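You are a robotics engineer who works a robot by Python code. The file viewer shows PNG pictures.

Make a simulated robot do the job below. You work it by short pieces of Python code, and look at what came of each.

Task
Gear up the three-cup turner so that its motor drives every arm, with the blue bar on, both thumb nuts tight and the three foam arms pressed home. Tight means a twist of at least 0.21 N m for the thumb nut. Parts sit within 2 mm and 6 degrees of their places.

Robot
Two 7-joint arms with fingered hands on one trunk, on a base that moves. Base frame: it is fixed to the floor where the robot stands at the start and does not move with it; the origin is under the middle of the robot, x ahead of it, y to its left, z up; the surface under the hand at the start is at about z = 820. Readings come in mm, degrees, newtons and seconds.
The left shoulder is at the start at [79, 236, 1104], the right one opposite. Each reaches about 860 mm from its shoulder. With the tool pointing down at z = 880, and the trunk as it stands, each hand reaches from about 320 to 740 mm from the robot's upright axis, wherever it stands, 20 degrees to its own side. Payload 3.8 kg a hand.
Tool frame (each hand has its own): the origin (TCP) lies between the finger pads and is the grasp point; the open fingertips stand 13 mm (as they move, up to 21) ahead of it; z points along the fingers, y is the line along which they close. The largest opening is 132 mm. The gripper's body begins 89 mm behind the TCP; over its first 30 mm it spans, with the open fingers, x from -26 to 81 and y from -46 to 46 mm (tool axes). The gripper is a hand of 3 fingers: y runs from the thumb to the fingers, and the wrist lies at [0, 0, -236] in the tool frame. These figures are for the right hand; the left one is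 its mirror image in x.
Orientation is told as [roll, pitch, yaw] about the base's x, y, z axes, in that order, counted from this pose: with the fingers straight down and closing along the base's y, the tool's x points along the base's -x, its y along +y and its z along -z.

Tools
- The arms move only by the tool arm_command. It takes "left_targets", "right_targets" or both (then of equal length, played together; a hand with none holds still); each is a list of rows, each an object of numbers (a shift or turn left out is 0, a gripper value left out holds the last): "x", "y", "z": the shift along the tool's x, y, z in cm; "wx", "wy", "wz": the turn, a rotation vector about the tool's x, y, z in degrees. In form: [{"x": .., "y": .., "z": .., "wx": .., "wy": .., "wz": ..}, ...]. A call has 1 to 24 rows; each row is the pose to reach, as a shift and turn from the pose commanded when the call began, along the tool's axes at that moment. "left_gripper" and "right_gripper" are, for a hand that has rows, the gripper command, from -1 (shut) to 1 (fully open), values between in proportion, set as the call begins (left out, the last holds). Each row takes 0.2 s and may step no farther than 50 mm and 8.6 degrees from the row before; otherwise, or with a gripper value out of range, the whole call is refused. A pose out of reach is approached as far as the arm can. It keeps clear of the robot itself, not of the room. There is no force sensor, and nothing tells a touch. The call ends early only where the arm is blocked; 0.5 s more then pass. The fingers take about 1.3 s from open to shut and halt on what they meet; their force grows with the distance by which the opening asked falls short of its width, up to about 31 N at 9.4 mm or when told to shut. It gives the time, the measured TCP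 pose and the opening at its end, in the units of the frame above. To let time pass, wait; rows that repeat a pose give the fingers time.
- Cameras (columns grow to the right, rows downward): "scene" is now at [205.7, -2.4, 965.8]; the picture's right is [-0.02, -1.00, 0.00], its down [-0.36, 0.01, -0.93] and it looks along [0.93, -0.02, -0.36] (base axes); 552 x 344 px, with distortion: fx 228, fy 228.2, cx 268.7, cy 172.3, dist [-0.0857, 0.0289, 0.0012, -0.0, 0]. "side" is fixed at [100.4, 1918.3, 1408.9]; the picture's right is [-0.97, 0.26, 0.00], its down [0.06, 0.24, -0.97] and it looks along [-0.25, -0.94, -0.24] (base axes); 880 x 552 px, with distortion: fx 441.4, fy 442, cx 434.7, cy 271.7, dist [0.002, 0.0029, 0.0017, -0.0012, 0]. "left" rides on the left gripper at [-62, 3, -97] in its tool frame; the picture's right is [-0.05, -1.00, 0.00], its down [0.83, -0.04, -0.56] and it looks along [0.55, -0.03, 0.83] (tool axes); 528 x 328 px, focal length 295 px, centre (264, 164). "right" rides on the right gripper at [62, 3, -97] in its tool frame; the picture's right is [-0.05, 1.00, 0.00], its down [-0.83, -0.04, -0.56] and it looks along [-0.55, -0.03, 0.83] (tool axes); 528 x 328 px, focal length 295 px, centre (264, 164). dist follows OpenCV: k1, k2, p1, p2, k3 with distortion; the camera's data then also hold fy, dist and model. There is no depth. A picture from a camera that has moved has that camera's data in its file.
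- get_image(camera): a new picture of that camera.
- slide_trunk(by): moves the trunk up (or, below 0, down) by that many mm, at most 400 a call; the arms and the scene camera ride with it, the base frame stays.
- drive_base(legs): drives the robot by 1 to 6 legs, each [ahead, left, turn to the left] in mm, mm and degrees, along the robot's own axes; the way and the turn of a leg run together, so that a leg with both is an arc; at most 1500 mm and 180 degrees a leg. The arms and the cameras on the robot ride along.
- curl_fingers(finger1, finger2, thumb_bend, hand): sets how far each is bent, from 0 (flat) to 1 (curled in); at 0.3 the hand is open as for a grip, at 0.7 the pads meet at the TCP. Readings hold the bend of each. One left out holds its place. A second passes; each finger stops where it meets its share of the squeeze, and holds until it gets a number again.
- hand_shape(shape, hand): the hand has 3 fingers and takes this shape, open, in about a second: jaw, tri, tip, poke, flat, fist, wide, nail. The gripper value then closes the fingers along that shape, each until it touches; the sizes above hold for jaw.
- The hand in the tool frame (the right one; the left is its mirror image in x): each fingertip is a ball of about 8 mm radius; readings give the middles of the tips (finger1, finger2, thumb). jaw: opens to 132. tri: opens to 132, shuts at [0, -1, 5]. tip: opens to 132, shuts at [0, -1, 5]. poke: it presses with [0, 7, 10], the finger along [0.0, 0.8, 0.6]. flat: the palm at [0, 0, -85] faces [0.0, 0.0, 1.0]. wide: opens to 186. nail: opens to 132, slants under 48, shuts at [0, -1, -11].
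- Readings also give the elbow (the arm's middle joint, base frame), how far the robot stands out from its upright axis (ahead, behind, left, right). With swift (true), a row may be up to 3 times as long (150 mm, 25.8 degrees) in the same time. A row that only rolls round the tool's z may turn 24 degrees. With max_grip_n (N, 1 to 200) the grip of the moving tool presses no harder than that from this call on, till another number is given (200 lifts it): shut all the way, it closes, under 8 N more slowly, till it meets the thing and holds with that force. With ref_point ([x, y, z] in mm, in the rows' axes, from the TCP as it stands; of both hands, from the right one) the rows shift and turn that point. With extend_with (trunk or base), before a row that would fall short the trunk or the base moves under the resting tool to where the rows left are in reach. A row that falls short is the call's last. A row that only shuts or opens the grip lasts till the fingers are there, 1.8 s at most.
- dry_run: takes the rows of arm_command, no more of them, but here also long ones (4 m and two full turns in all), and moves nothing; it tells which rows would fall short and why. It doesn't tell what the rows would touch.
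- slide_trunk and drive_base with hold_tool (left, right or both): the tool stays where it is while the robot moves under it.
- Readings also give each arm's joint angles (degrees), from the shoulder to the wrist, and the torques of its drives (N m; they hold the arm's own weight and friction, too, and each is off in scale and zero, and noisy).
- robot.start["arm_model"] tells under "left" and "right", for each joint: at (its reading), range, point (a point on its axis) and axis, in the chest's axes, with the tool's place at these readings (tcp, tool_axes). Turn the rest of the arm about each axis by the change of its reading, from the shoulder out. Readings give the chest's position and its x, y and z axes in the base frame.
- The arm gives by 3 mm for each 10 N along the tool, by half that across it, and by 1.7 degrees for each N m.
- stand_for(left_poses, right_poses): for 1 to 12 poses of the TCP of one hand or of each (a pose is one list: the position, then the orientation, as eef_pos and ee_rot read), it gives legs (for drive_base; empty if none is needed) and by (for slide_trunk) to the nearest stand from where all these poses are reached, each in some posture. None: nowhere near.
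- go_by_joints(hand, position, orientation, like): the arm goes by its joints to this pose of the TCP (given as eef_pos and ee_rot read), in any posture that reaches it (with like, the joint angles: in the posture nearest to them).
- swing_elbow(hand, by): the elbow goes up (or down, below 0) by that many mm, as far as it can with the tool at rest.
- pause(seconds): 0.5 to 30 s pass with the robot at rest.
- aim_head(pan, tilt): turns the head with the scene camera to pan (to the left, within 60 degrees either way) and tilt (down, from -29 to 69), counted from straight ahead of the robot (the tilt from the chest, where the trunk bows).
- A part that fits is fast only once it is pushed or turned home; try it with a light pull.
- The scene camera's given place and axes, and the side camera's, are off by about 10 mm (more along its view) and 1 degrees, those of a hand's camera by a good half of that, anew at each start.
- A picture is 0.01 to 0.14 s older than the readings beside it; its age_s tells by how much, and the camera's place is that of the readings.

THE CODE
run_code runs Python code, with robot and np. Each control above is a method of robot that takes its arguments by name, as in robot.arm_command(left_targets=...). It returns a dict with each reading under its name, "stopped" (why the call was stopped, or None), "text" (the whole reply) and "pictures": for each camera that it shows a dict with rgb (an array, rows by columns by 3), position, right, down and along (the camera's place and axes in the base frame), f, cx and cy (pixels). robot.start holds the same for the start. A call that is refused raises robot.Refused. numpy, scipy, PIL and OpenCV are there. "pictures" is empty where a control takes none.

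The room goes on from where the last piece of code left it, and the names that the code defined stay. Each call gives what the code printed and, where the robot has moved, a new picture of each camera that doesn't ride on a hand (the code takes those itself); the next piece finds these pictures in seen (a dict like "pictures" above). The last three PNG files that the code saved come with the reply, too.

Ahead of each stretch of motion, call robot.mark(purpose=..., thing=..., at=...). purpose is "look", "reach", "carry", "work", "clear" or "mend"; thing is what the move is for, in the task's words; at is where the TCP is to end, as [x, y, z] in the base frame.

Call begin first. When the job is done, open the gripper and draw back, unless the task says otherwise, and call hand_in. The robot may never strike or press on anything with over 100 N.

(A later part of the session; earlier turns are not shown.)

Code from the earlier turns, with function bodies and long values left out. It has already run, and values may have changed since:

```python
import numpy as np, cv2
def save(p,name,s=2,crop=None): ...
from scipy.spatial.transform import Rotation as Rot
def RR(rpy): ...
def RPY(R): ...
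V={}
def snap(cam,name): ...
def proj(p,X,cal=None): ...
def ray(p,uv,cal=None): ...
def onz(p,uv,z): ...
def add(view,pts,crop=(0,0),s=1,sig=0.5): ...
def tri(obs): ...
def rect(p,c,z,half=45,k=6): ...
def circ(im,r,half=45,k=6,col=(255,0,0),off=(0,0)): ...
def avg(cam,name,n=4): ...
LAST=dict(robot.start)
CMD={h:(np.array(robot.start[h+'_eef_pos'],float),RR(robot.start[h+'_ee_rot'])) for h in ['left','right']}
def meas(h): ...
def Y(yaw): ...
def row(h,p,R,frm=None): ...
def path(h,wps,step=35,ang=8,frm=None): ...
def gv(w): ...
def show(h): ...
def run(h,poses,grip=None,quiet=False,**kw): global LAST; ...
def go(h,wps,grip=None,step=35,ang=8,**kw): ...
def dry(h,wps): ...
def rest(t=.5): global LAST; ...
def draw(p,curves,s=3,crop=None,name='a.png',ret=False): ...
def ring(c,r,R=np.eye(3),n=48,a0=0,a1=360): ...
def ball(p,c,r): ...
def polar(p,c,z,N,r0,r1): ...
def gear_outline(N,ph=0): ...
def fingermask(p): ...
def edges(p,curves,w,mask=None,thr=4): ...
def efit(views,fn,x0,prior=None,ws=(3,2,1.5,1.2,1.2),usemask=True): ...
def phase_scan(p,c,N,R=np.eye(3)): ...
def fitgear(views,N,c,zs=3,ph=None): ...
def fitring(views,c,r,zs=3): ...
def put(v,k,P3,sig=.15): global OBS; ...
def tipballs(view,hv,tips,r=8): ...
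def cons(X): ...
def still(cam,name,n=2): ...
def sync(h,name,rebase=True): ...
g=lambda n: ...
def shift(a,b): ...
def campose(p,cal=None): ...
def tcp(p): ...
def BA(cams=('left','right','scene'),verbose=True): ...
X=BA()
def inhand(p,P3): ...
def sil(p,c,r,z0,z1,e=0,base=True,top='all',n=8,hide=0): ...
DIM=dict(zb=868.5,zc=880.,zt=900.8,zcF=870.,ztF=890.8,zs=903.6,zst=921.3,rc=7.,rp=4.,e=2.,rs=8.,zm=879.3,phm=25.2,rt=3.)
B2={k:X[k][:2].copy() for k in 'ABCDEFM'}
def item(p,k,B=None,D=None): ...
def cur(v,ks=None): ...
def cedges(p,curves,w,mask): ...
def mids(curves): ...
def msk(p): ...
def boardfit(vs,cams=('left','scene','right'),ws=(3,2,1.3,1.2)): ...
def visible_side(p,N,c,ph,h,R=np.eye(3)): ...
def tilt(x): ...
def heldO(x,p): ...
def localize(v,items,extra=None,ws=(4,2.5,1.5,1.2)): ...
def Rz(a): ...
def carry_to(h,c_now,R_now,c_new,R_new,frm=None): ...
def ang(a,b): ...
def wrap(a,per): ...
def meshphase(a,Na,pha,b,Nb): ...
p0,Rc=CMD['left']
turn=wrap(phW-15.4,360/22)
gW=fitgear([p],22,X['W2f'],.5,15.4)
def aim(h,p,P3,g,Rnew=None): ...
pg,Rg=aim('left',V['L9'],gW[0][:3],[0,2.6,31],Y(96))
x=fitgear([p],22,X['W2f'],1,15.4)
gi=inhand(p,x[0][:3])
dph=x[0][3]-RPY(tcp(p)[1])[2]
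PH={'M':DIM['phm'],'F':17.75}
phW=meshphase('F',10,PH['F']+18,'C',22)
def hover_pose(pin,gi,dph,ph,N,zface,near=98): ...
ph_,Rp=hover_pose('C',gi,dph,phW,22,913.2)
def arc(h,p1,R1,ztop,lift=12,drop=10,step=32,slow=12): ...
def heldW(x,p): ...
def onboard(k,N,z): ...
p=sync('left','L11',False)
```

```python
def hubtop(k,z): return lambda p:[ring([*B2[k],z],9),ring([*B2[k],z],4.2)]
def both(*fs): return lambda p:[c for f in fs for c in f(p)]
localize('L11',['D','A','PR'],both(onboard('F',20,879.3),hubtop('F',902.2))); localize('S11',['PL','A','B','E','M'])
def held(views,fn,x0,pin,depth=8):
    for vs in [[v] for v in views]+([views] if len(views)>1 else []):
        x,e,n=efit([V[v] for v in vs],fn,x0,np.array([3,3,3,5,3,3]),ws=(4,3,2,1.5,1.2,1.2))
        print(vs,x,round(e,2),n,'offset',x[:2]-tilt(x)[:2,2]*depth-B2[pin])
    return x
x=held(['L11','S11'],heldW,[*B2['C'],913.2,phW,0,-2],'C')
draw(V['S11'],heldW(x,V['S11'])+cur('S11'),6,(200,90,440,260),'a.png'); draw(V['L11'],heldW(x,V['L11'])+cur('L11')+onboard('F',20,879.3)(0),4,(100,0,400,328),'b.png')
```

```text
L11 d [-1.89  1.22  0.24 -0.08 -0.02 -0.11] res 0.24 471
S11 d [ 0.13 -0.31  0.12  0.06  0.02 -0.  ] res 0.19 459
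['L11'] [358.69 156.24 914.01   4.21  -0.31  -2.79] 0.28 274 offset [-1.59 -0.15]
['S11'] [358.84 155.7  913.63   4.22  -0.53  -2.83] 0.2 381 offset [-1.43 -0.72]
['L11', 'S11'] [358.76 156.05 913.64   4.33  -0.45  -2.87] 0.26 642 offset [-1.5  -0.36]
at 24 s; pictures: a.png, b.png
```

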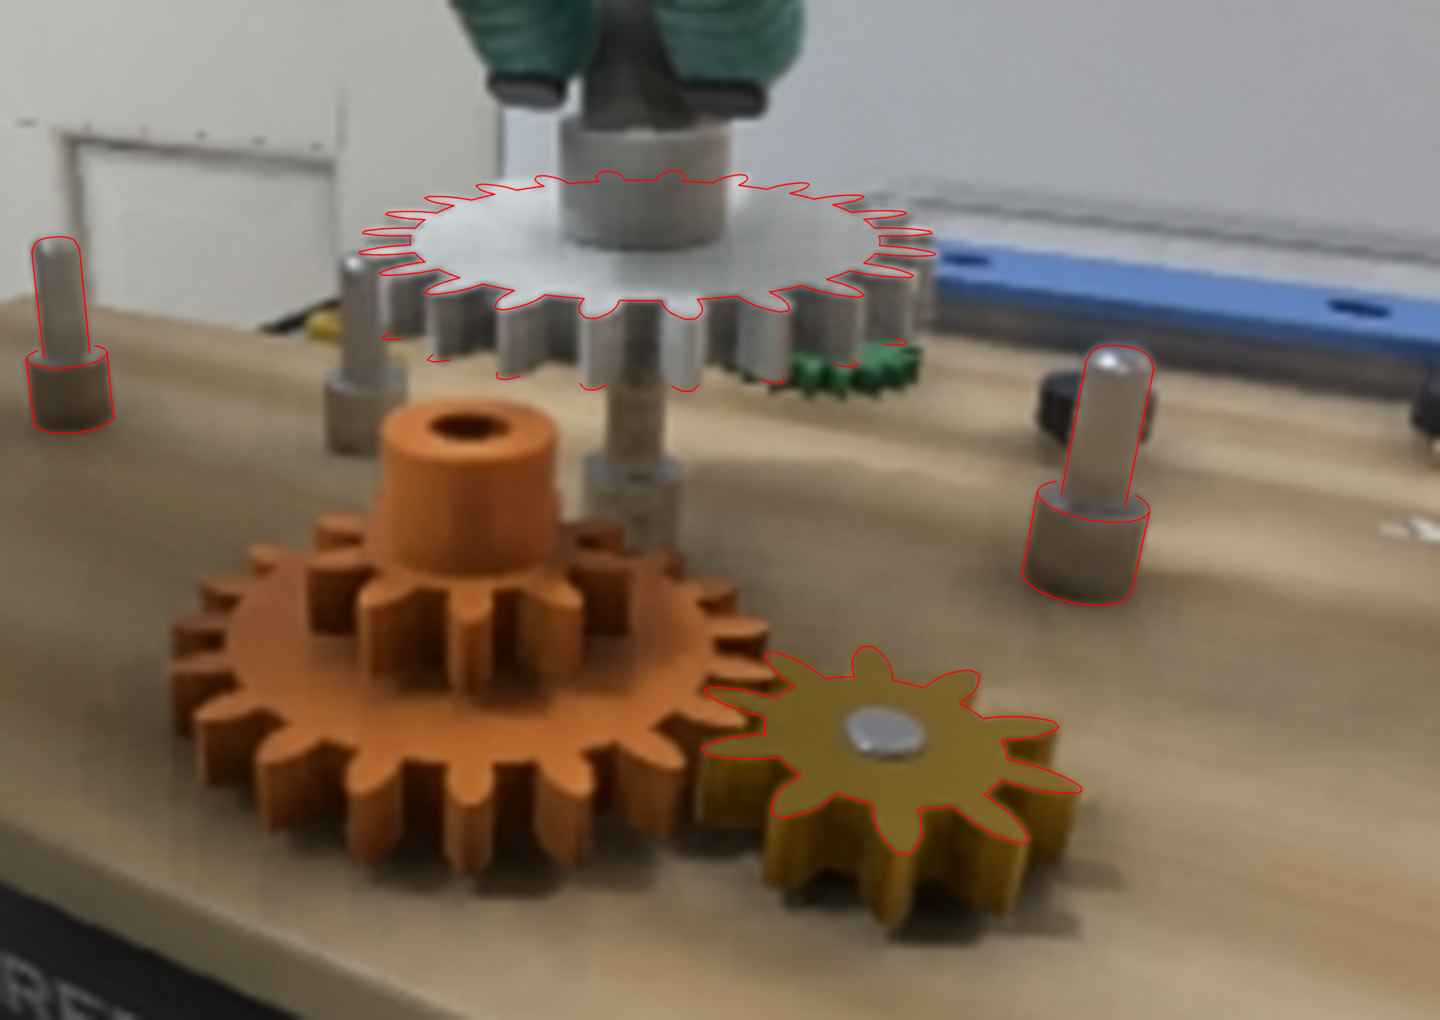

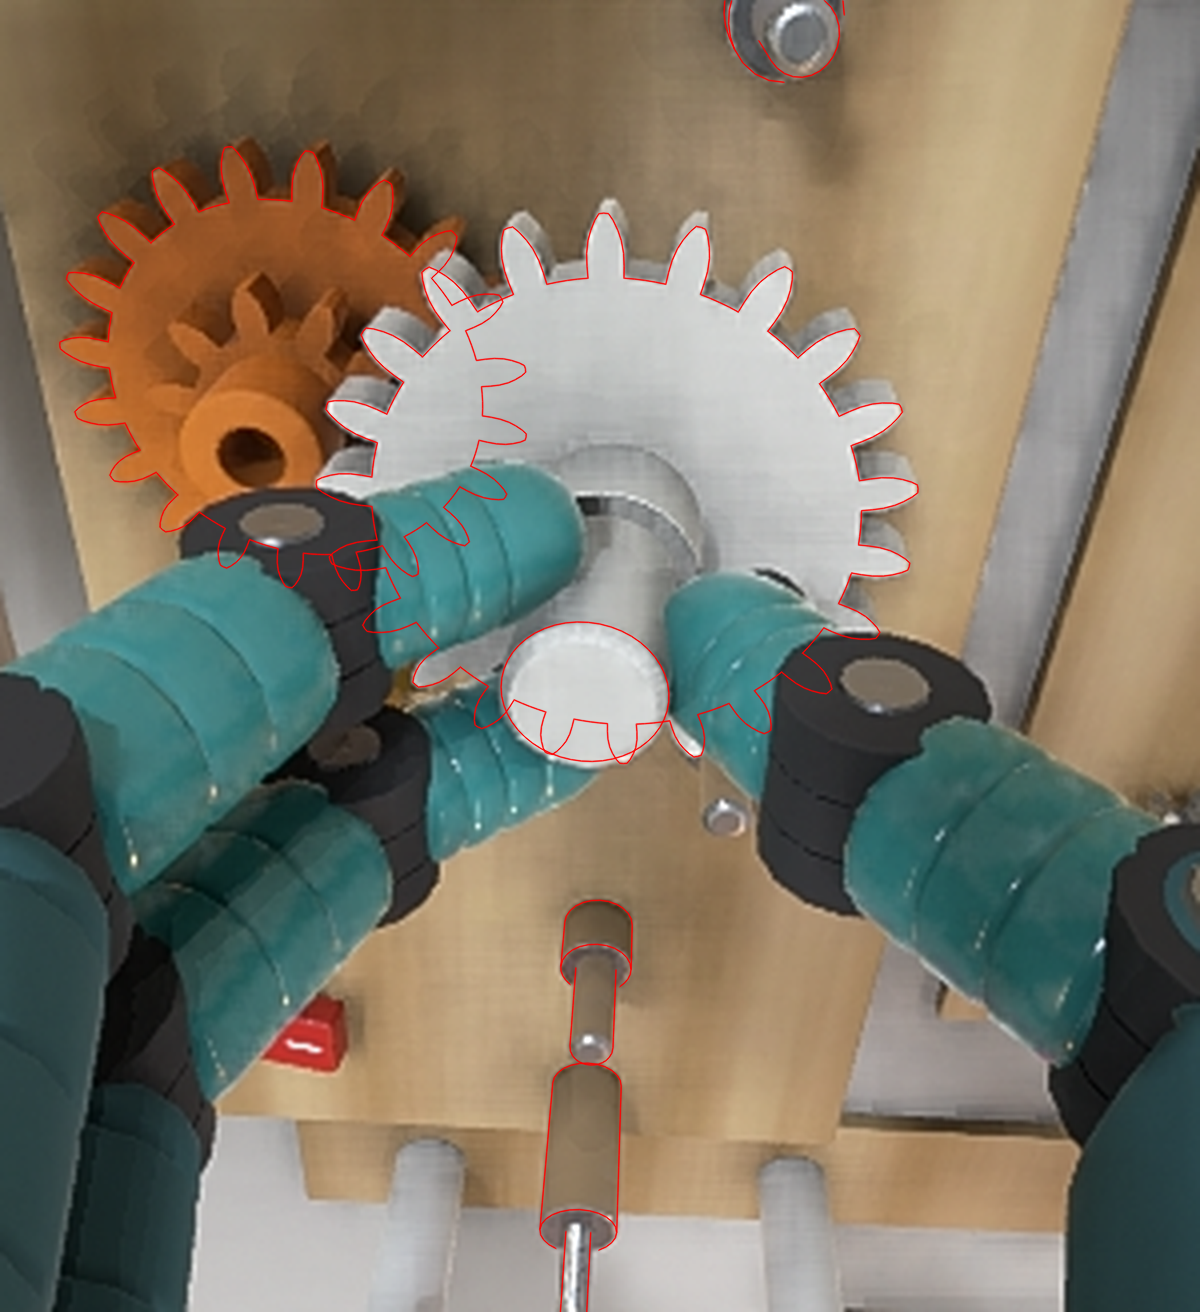

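```python
def align(h,x,pin,ph,N,z):
    return carry_to(h,x[:3],tilt(x)@Rz(x[3]),[*B2[pin],z],Rz(x[3]+wrap(ph-x[3],360/N)))
go('left',[align('left',x,'C',phW,22,911)],step=5,ang=2,quiet=True)
still('left','L12'); avg('scene','S12',2)
localize('L12',['D','A','PR'],both(onboard('F',20,879.3),hubtop('F',902.2))); localize('S12',['PL','A','B','E','M'])
x=held(['L12','S12'],heldW,[*B2['C'],911,phW,0,0],'C')
off=x[:2]-B2['C']
if np.linalg.norm(off)<1.2 and abs(wrap(x[3]-phW,360/22))<1.2:
    p1,R1=align('left',x,'C',phW,22,908.5)
    go('left',[(p1,R1,3),(p1-[0,0,908.5-888.4],R1,4)])
    still('left','L13'); avg('scene','S13',2)
    localize('L13',['D','A','PR'],both(onboard('F',20,879.3),hubtop('F',902.2))); localize('S13',['PL','A','B','E','M'])
    x=held(['L13','S13'],heldW,[*B2['C'],889,phW,0,0],'C')
    save(V['L13'],'a.png',2.5); save(V['S13'],'b.png',6,(200,90,440,260))
```

```text
L12 d [-1.04  0.39 -1.45 -0.01 -0.09  0.03] res 0.2 438
S12 d [ 0.23 -0.27  0.07  0.05  0.02  0.  ] res 0.19 453
['L12'] [362.31 156.6  910.19   2.64  -0.12   0.01] 0.29 273 offset [1.64 0.23]
['S12'] [362.14 155.83 909.62   2.51  -0.46  -0.22] 0.19 358 offset [ 1.51 -0.58]
['L12', 'S12'] [362.34 156.35 909.56   2.74  -0.2   -0.2 ] 0.28 619 offset [ 1.7  -0.03]
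at 25 s; pictures: scene, side
```

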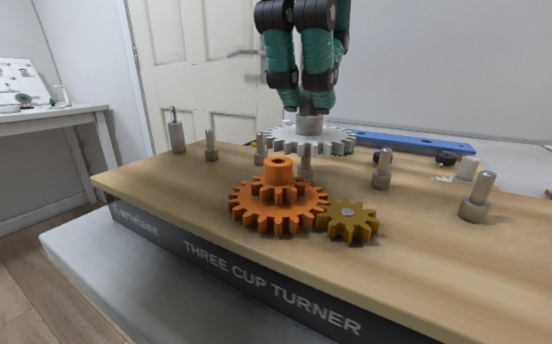

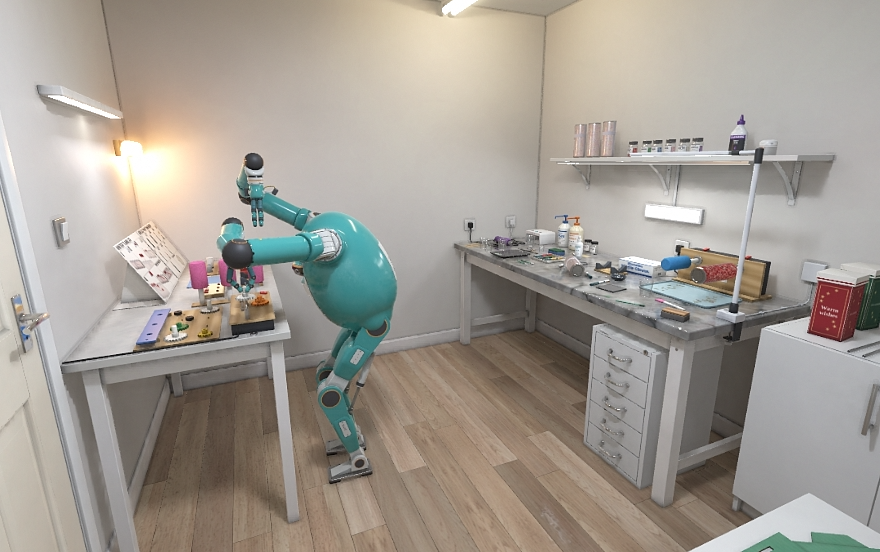

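```python
p0,Rc=CMD['left']
go('left',[(p0+[-1.3,0,0],Rc)],quiet=True)
still('left','L12'); avg('scene','S12',2); V['L12'].pop('d',None)
localize('L12',['D','A','PR'],both(onboard('F',20,879.3),hubtop('F',902.2))); localize('S12',['PL','A','B','E','M'])
x=held(['L12','S12'],heldW,[*B2['C'],910,phW,0,0],'C')
off=x[:2]-B2['C']
if np.linalg.norm(off)<1.0 and abs(wrap(x[3]-phW,360/22))<1.2:
    p0,Rc=CMD['left']; p1=p0-[*(off*.5),3]
    go('left',[(p1,Rc,3),(p1-[0,0,x[2]-3-888.4],Rc,4)])
    still('left','L13'); avg('scene','S13',2)
    localize('L13',['D','A','PR'],both(onboard('F',20,879.3),hubtop('F',902.2))); localize('S13',['PL','A','B','E','M'])
    x=held(['L13','S13'],heldW,[*B2['C'],889,phW,0,0],'C')
    save(V['L13'],'a.png',2.5); save(V['S13'],'b.png',6,(200,90,440,260))
```

```text
L12 d [ 0.32  1.14 -1.09 -0.   -0.14 -0.06] res 0.2 437
S12 d [ 0.23 -0.27  0.1   0.05  0.03 -0.  ] res 0.19 455
['L12'] [360.98 156.72 910.23   2.68  -0.1   -0.15] 0.3 275 offset [0.34 0.36]
['S12'] [361.37 156.3  909.44   2.54  -0.36  -0.37] 0.21 370 offset [ 0.76 -0.1 ]
['L12', 'S12'] [361.01 156.47 909.56   2.77  -0.14  -0.36] 0.28 633 offset [0.4 0.1]
left t 27.0 pos [364.7, 156.2, 918.9] rot [3.0, -0.6, 97.7] cmd [364.94 155.86 920.16] [ 2.76 -0.9  97.46] w 7.1 stopped None
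  tips [[-12.0, 12.0, 3.8], [11.1, 8.2, 5.6], [0.2, -10.9, 3.1]] q [97.6, 68.0, -57.0, 130.7, -79.2, 96.9, 93.6] tau [10.56, 3.8, 7.34, 0.62, -0.15, 0.12, -0.06] chest [32.9, 0.4, 1099.8]
L13 d [-1.12  0.44 -0.93 -0.07 -0.09  0.04] res 0.22 370
S13 d [ 0.23 -0.35  0.08  0.06  0.01  0.01] res 0.19 456
['L13'] [360.7  156.85 889.96   2.57   0.38  -0.17] 0.3 267 offset [0.06 0.56]
['S13'] [360.12 155.99 889.65   2.39   0.15  -0.31] 0.2 350 offset [-0.5  -0.34]
['L13', 'S13'] [360.71 156.66 889.44   2.6    0.43  -0.21] 0.29 620 offset [0.08 0.37]
at 27 s; pictures: scene, side, a.png, b.png
```

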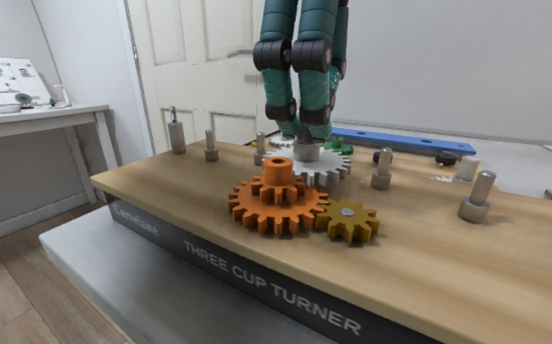

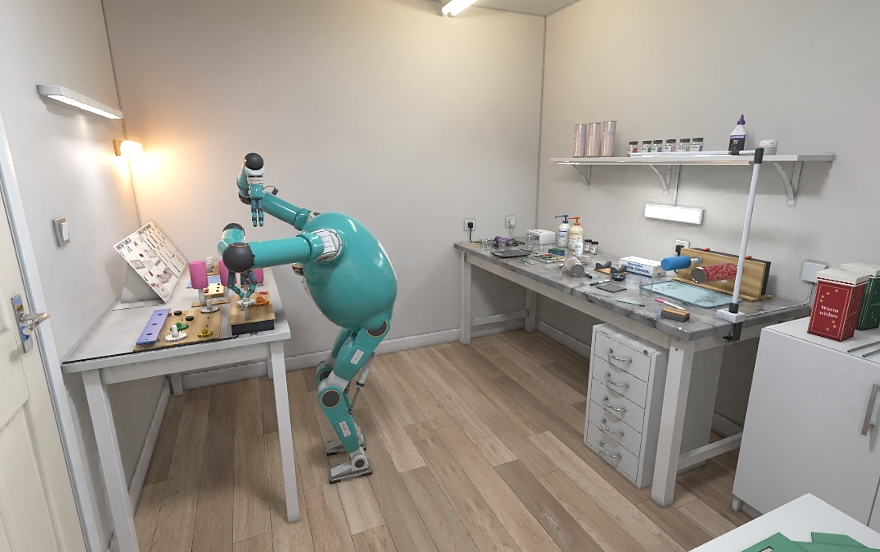

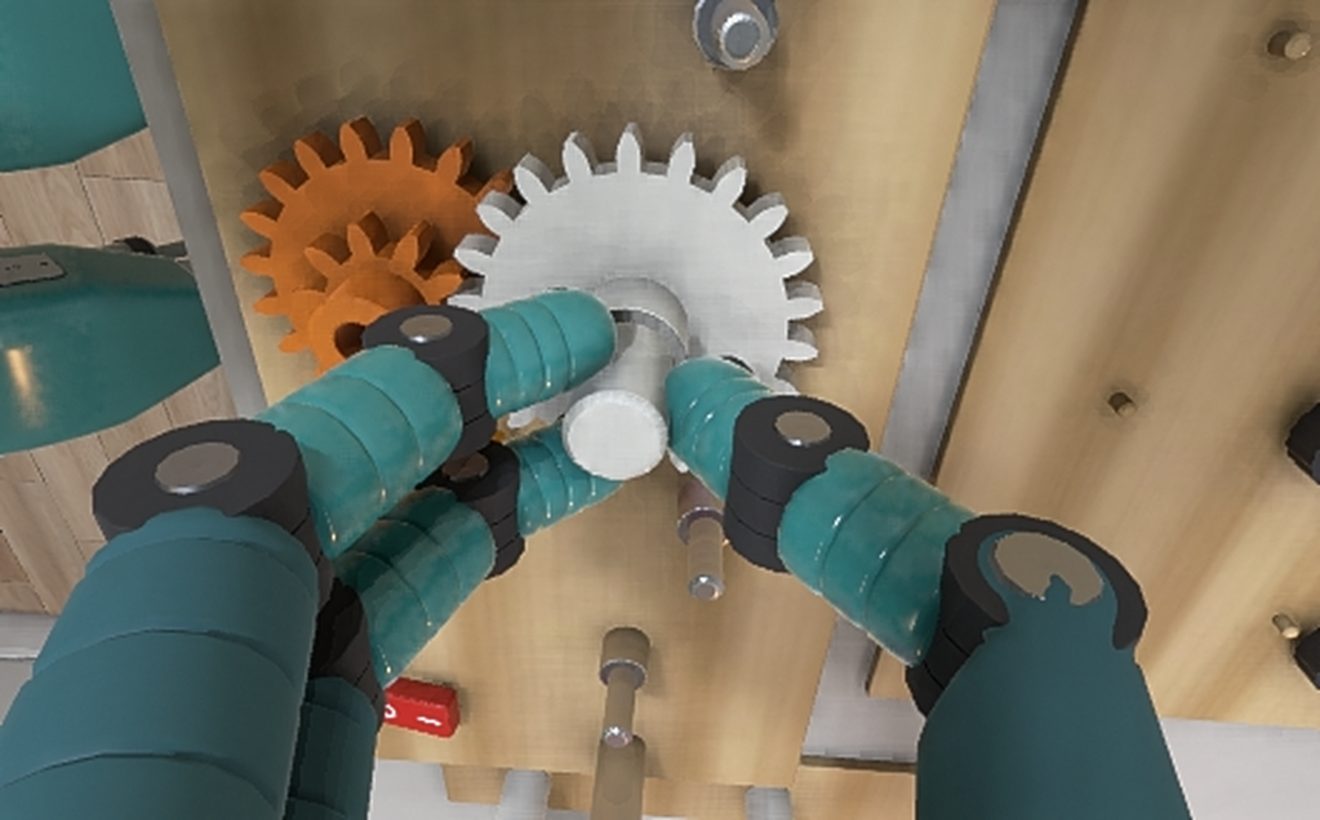

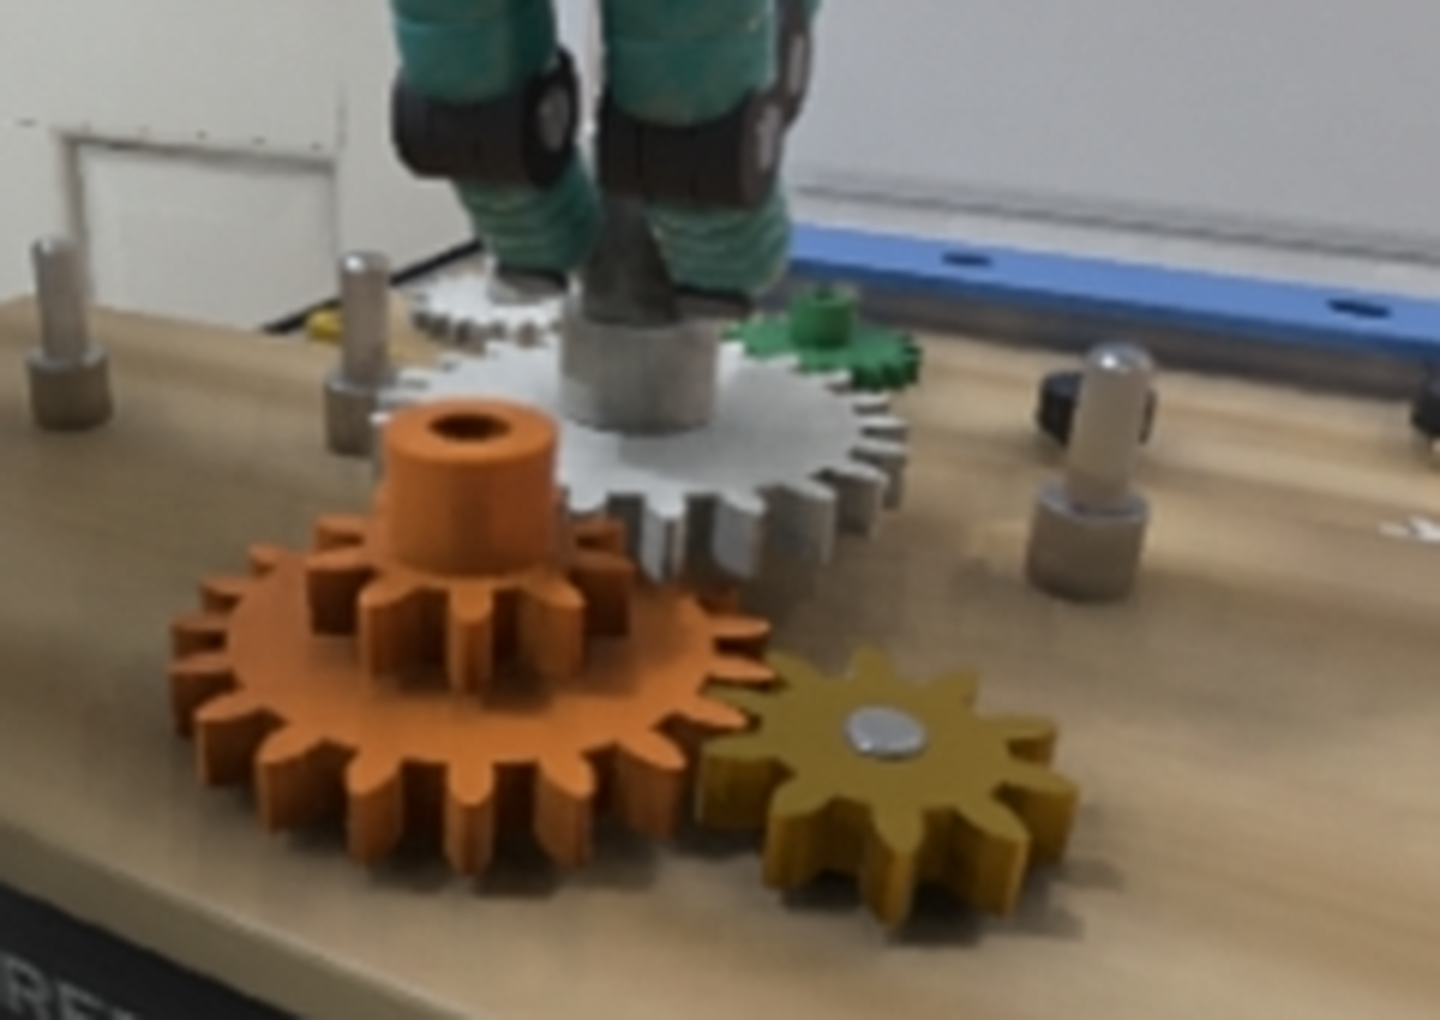

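```python
def release(h,w,up=30,thing=''):
    p0,Rc=CMD[h]
    robot.mark(purpose='clear',thing=thing,at=(p0+[0,0,up]).tolist())
    run(h,[(p0,Rc)],grip=gv(w),quiet=True)
    go(h,[(p0+[0,0,10],Rc,10),(p0+[0,0,up],Rc,22)],quiet=True)
release('left',28,30,'white gear for the middle arm')
still('left','L14'); localize('L14',['D','A','PR'],both(onboard('F',20,879.3),hubtop('F',902.2)))
x=fitgear([V['L14']],22,[*B2['C'],889.2],.3,2.6); print(x); PH['C']=x[0][3]
phG=meshphase('C',22,PH['C'],'B',18); turn=wrap(phG-17.2,20); print(phG,turn)
Rg=Y(98-turn/2); pg=np.array([*X['Gf'][:2],848.5])-2.2*Rg[:,1]
robot.mark(purpose='reach',thing='green idler gear',at=pg.tolist())
run('left',arc('left',pg+[0,0,28],Rg,955,lift=0,drop=0,step=38),grip=gv(38))
p=sync('left','L15',False)
gG=fitgear([p],18,X['Gf'],.3,17.2); print(gG, fitring([p],X['G'],[9,4.2],.3))
save(V['L14'],'a.png',2.5); save(p,'b.png',2.5)
```

```text
L14 d [-1.54  0.11 -1.12 -0.01 -0.06 -0.03] res 0.2 438
(array([360.72, 157.04, 890.26,   2.87]), np.float64(0.27), 356)
2.9172893049767055 5.717289304976706
left t 31.0 pos [584.8, 215.1, 875.5] rot [0.5, 0.1, 95.3] cmd [587.13 215.89 876.5 ] [ 0.    0.   95.14] w 39.4 stopped None
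  tips [[-12.3, 27.0, 5.1], [11.7, 26.9, 4.7], [-0.4, -29.2, 4.3]] q [97.6, 58.2, -62.0, 82.1, -92.6, 94.6, 50.4] tau [14.56, 5.94, 8.6, 0.89, -0.28, 0.04, -0.1] chest [35.1, -0.6, 1098.1]
L15 tcp [583.86 217.06 874.88] [ 0.51  0.01 95.13] err [-3.27  1.17 -1.62] [-0.05  0.5  -0.01]
(array([584.73, 217.52, 832.84,  17.29]), np.float64(0.24), 318) (array([584.88, 214.87, 841.47]), np.float64(0.3), 99)
at 31 s; pictures: scene, side, a.png, b.png
```

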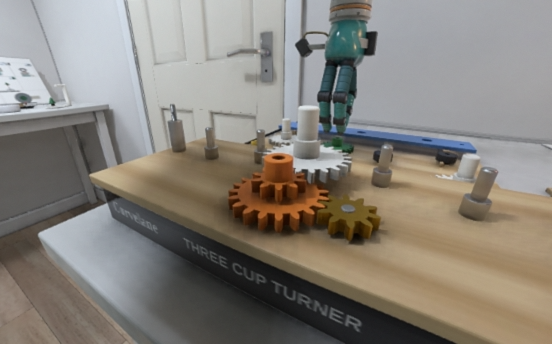

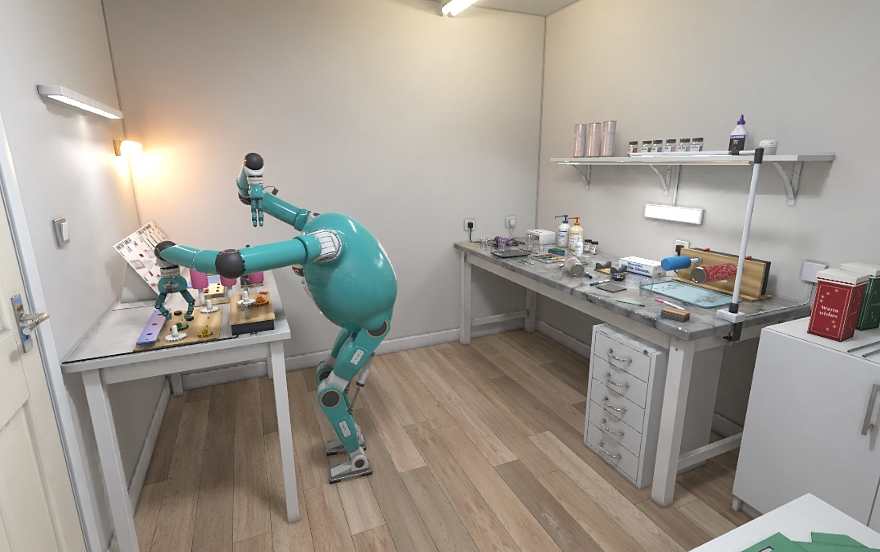

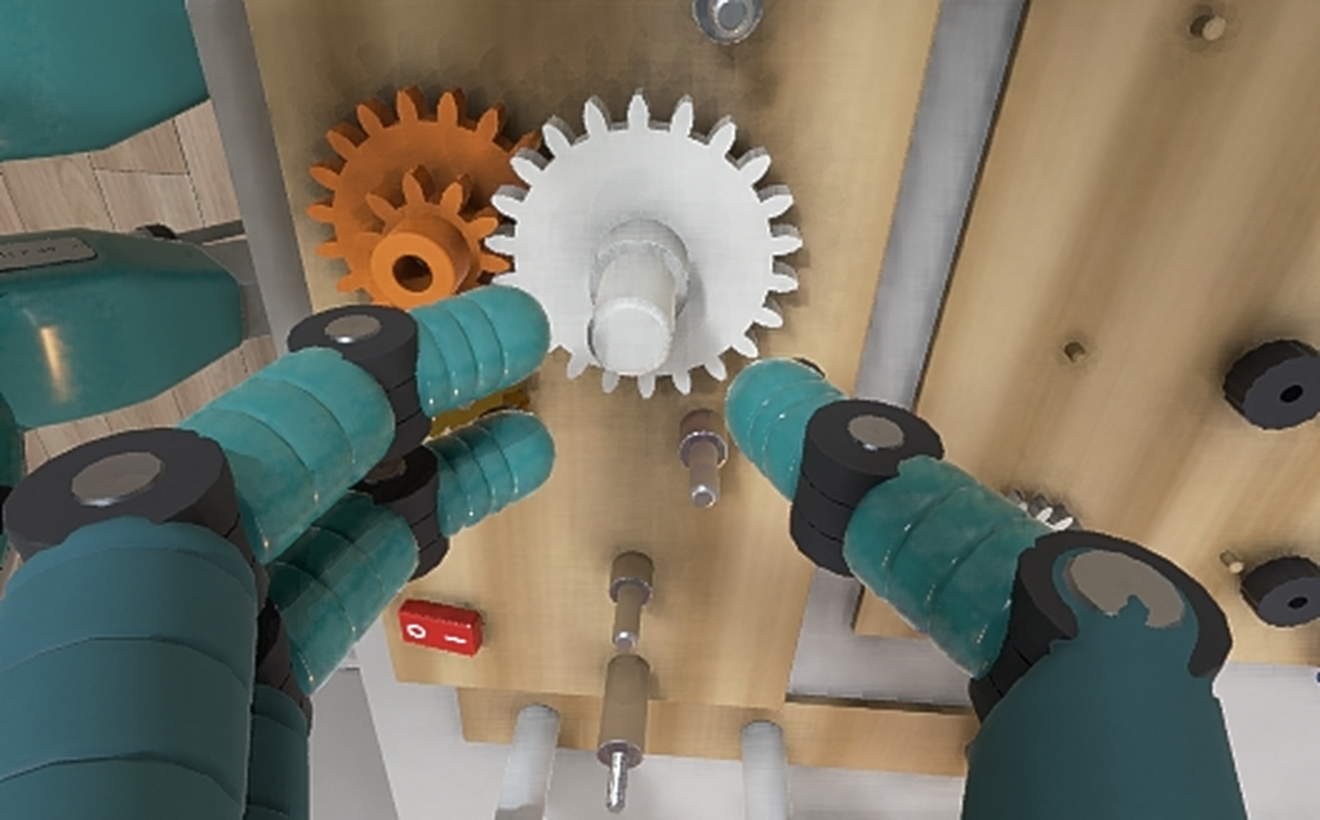

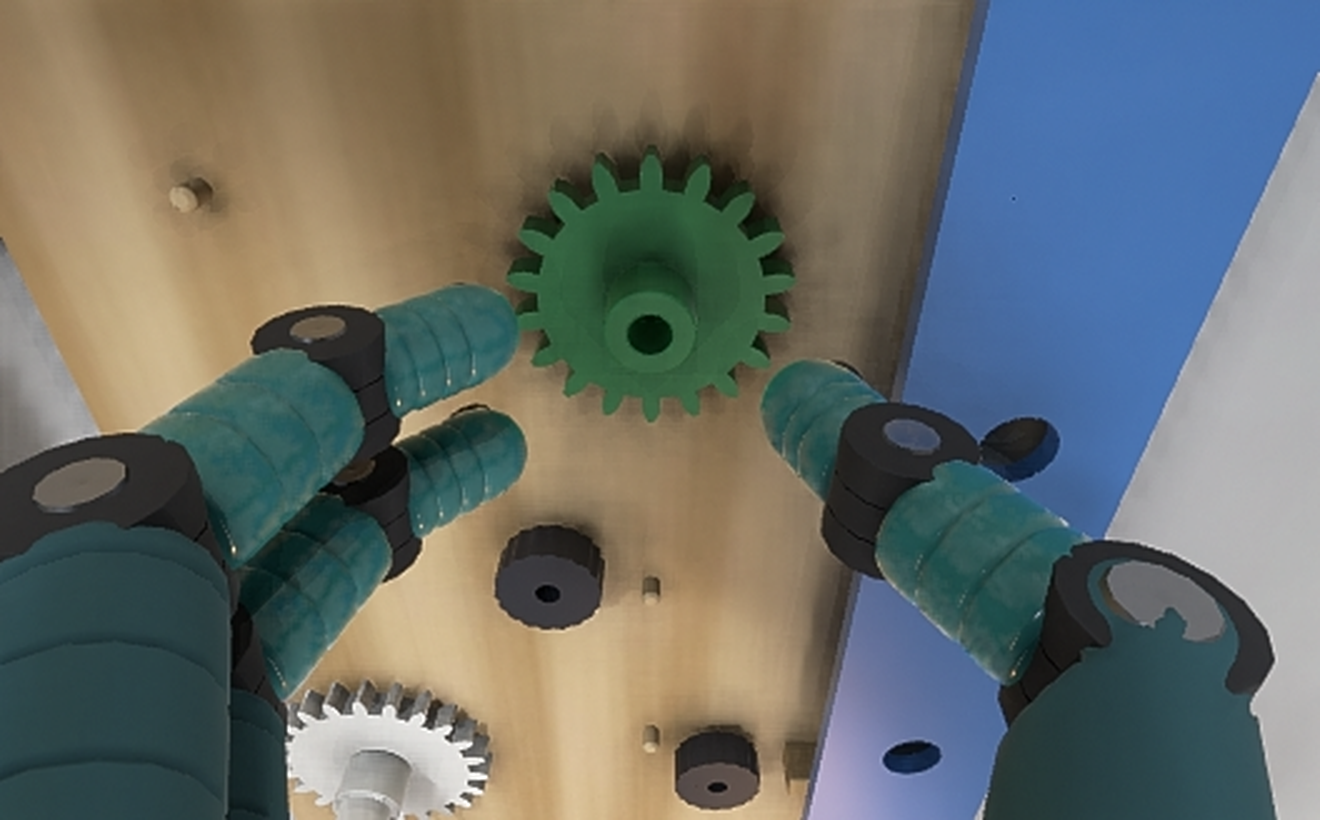

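```python
def pick(h,p,g,N,gi0,name,Rg=None,force=15):
    pg,Rg=aim(h,p,g[:3],gi0,Rg)
    go(h,[(pg+[0,0,8],Rg,20),(pg,Rg,8)],quiet=True)
    run(h,[(pg,Rg)],grip=-1,max_grip_n=force)
    q=still(h,name); t,R=tcp(q)
    x=fitgear([q],N,t+R@np.array(gi0),1,g[3]); gi=inhand(q,x[0][:3]); dph=x[0][3]-RPY(R)[2]; print(x,gi,dph)
    return gi,dph
gi,dph=pick('left',V['L15'],gG[0],18,[0,2.2,14.6],'L16',Y(95))
save(V['L16'],'c.png',2)
assert 6<LAST['left_width']<14 and np.linalg.norm(gi-[0,2.2,14.6])<3
ph_,Rp=hover_pose('B',gi,dph,phG,18,913.5); print(ph_,RPY(Rp))
robot.mark(purpose='carry',thing='green idler gear',at=(ph_-[0,0,24]).tolist())
run('left',arc('left',ph_,Rp,952,drop=8))
p=sync('left','L17',False); avg('scene','S17',2)
save(p,'a.png',2.5); save(V['S17'],'b.png',6,(240,90,500,260))
```

```text
left t 34.1 pos [587.8, 216.5, 849.0] rot [-0.2, 0.3, 95.4] cmd [590.19 216.54 849.06] [-0.51 -0.01 95.01] w 8.2 stopped None
  tips [[-11.3, 12.3, 5.3], [12.0, 10.5, 4.6], [0.3, -12.3, 3.8]] q [95.2, 57.5, -62.8, 81.6, -94.6, 91.4, 49.9] tau [15.08, 5.74, 8.49, 1.4, -0.15, 0.12, -0.07] chest [35.2, -0.6, 1098.1]
(array([586.52, 217.6 , 832.55,  20.53]), np.float64(0.3), 191) [-0.8   2.33 14.67] -74.69537057965086
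[388.78 101.72 928.17] [ 0.    0.   97.61]
left t 37.0 pos [389.9, 101.9, 928.1] rot [0.3, 0.1, 97.7] cmd [388.78 101.72 928.17] [ 0.   -0.   97.61] w 8.3 stopped None
  tips [[-11.3, 12.3, 5.3], [12.8, 9.4, 4.9], [0.3, -12.3, 3.8]] q [102.1, 57.6, -58.5, 124.3, -82.6, 98.8, 97.8] tau [11.56, 4.61, 7.51, 0.6, -0.19, 0.0, -0.16] chest [33.9, 0.0, 1100.6]
L17 tcp [388.94 102.38 929.09] [ 0.32  0.01 97.55] err [0.16 0.67 0.92] [-0.05  0.32 -0.06]
at 37 s; pictures: scene, side, c.png, a.png, b.png
```

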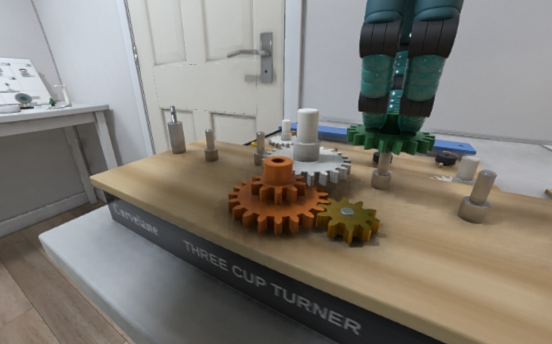

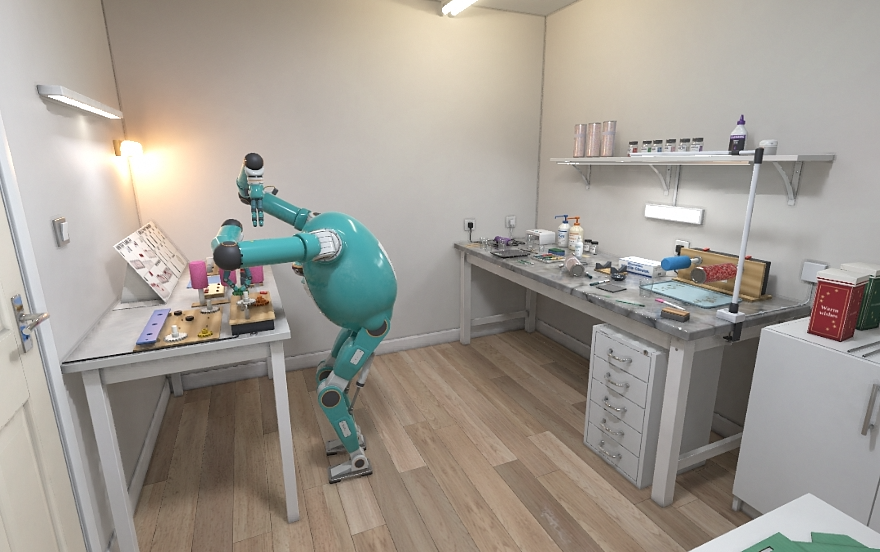

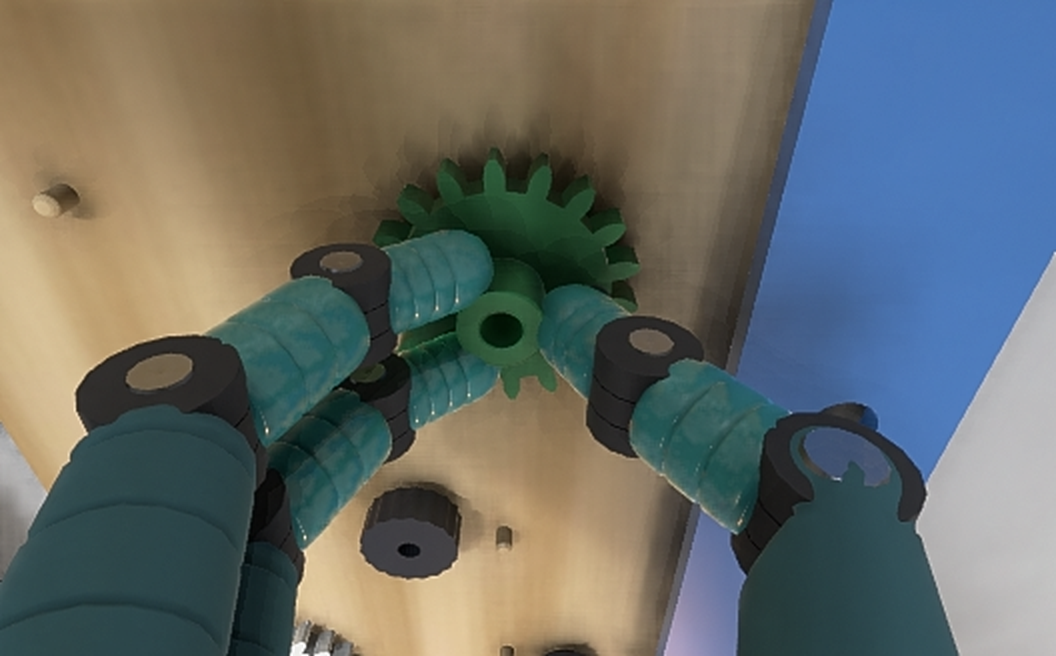

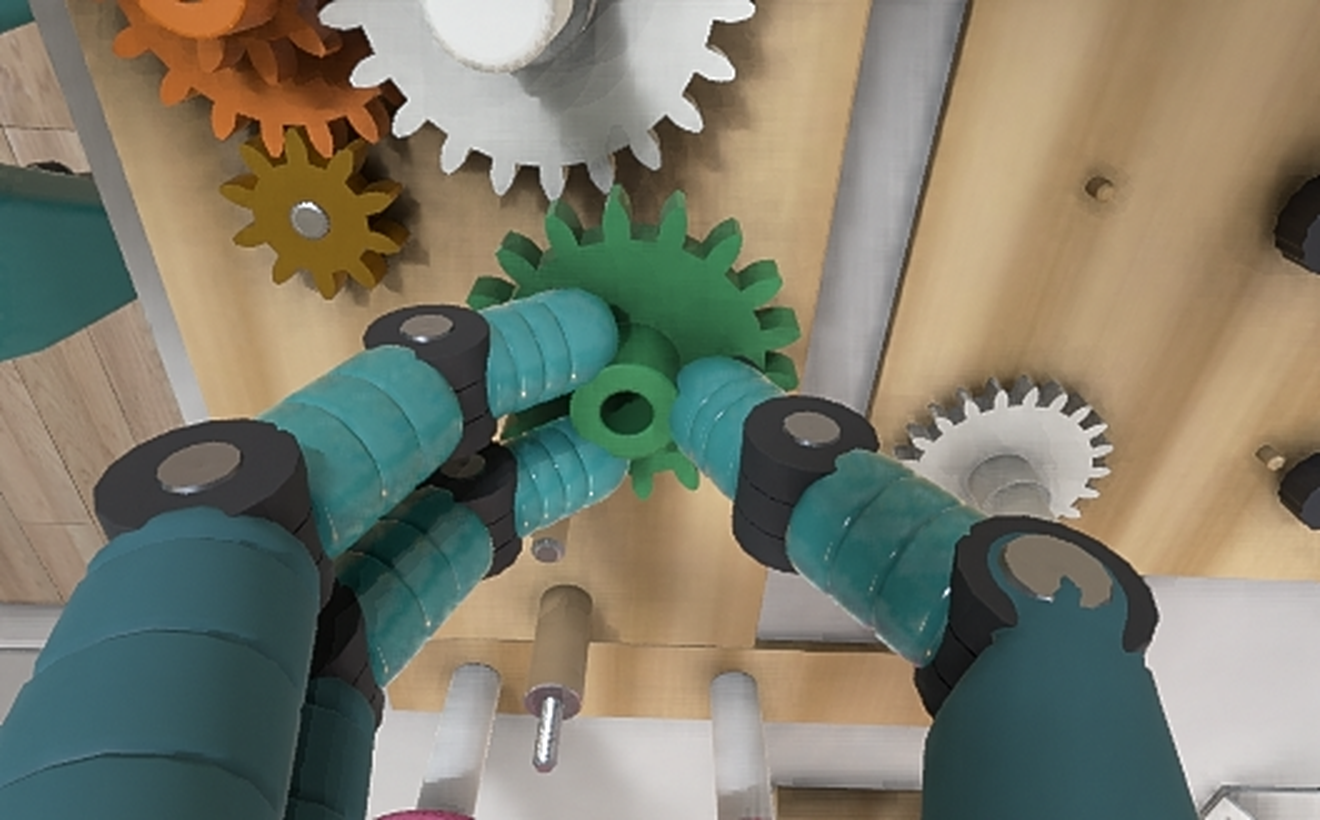

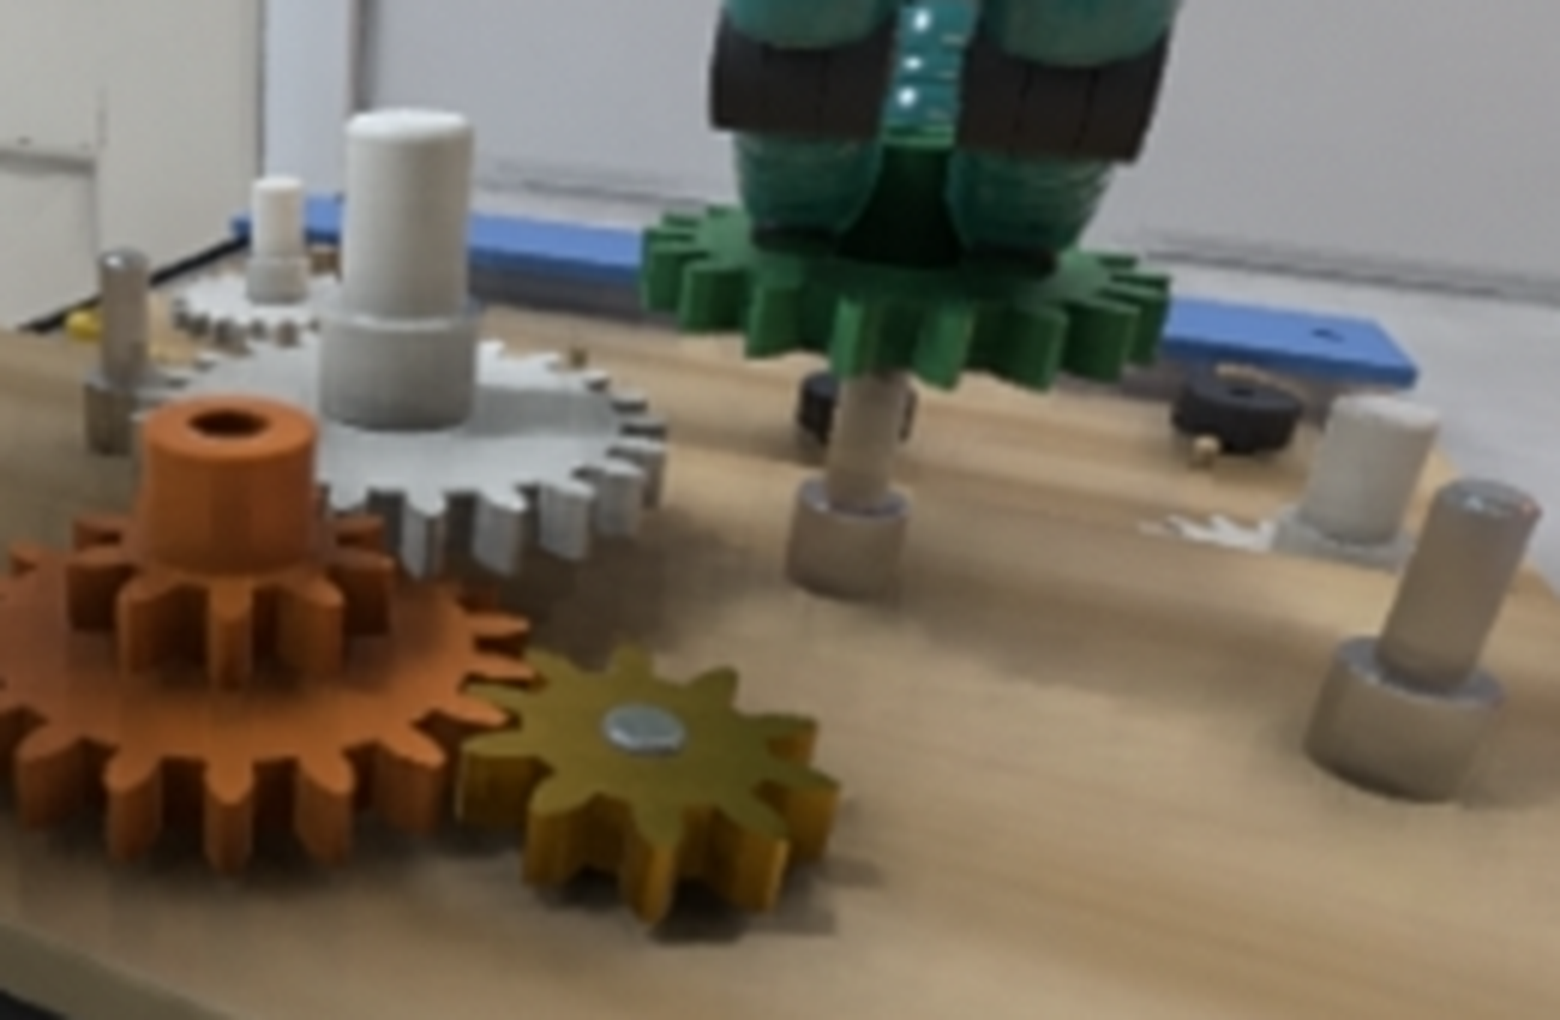

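```python
def heldI(N):
    def f(x,p):
        R=tilt(x); c=x[:3]
        if p['cam']=='scene': return [gear_outline(N,x[3])@R.T+c]+visible_side(p,N,c,x[3],7.9,R)
        return [gear_outline(N,x[3])@R.T+c,ring(c+R[:,2]*13.8,9,R),ring(c+R[:,2]*13.8,4.2,R)]
    return f
exG=both(onboard('F',20,879.3),onboard('C',22,889.3))
localize('L17',['M','PR'],exG); localize('S17',['PL','A','E','M'])
x=held(['L17','S17'],heldI(18),[*B2['B'],913.5,phG,0,0],'B'); print(phG)
draw(V['S17'],heldI(18)(x,V['S17'])+cur('S17'),6,(240,90,500,260),'a.png'); draw(V['L17'],heldI(18)(x,V['L17'])+cur('L17')+exG(0),4,(30,0,400,328),'b.png')
```

```text
L17 d [-1.23  0.45 -0.43 -0.04 -0.04 -0.06] res 0.27 561
S17 d [ 0.25 -0.41  0.11  0.05  0.03  0.03] res 0.17 393
['L17'] [385.39 103.25 914.22   3.78   0.44  -0.32] 0.18 245 offset [-0.93  1.12]
['S17'] [386.57 103.04 913.34   4.1    0.17  -0.1 ] 0.24 246 offset [0.21 0.87]
['L17', 'S17'] [385.45 102.97 913.74   3.82   0.23  -0.43] 0.26 491 offset [-0.86  0.81]
2.9172893049767055
at 37 s; pictures: a.png, b.png
```

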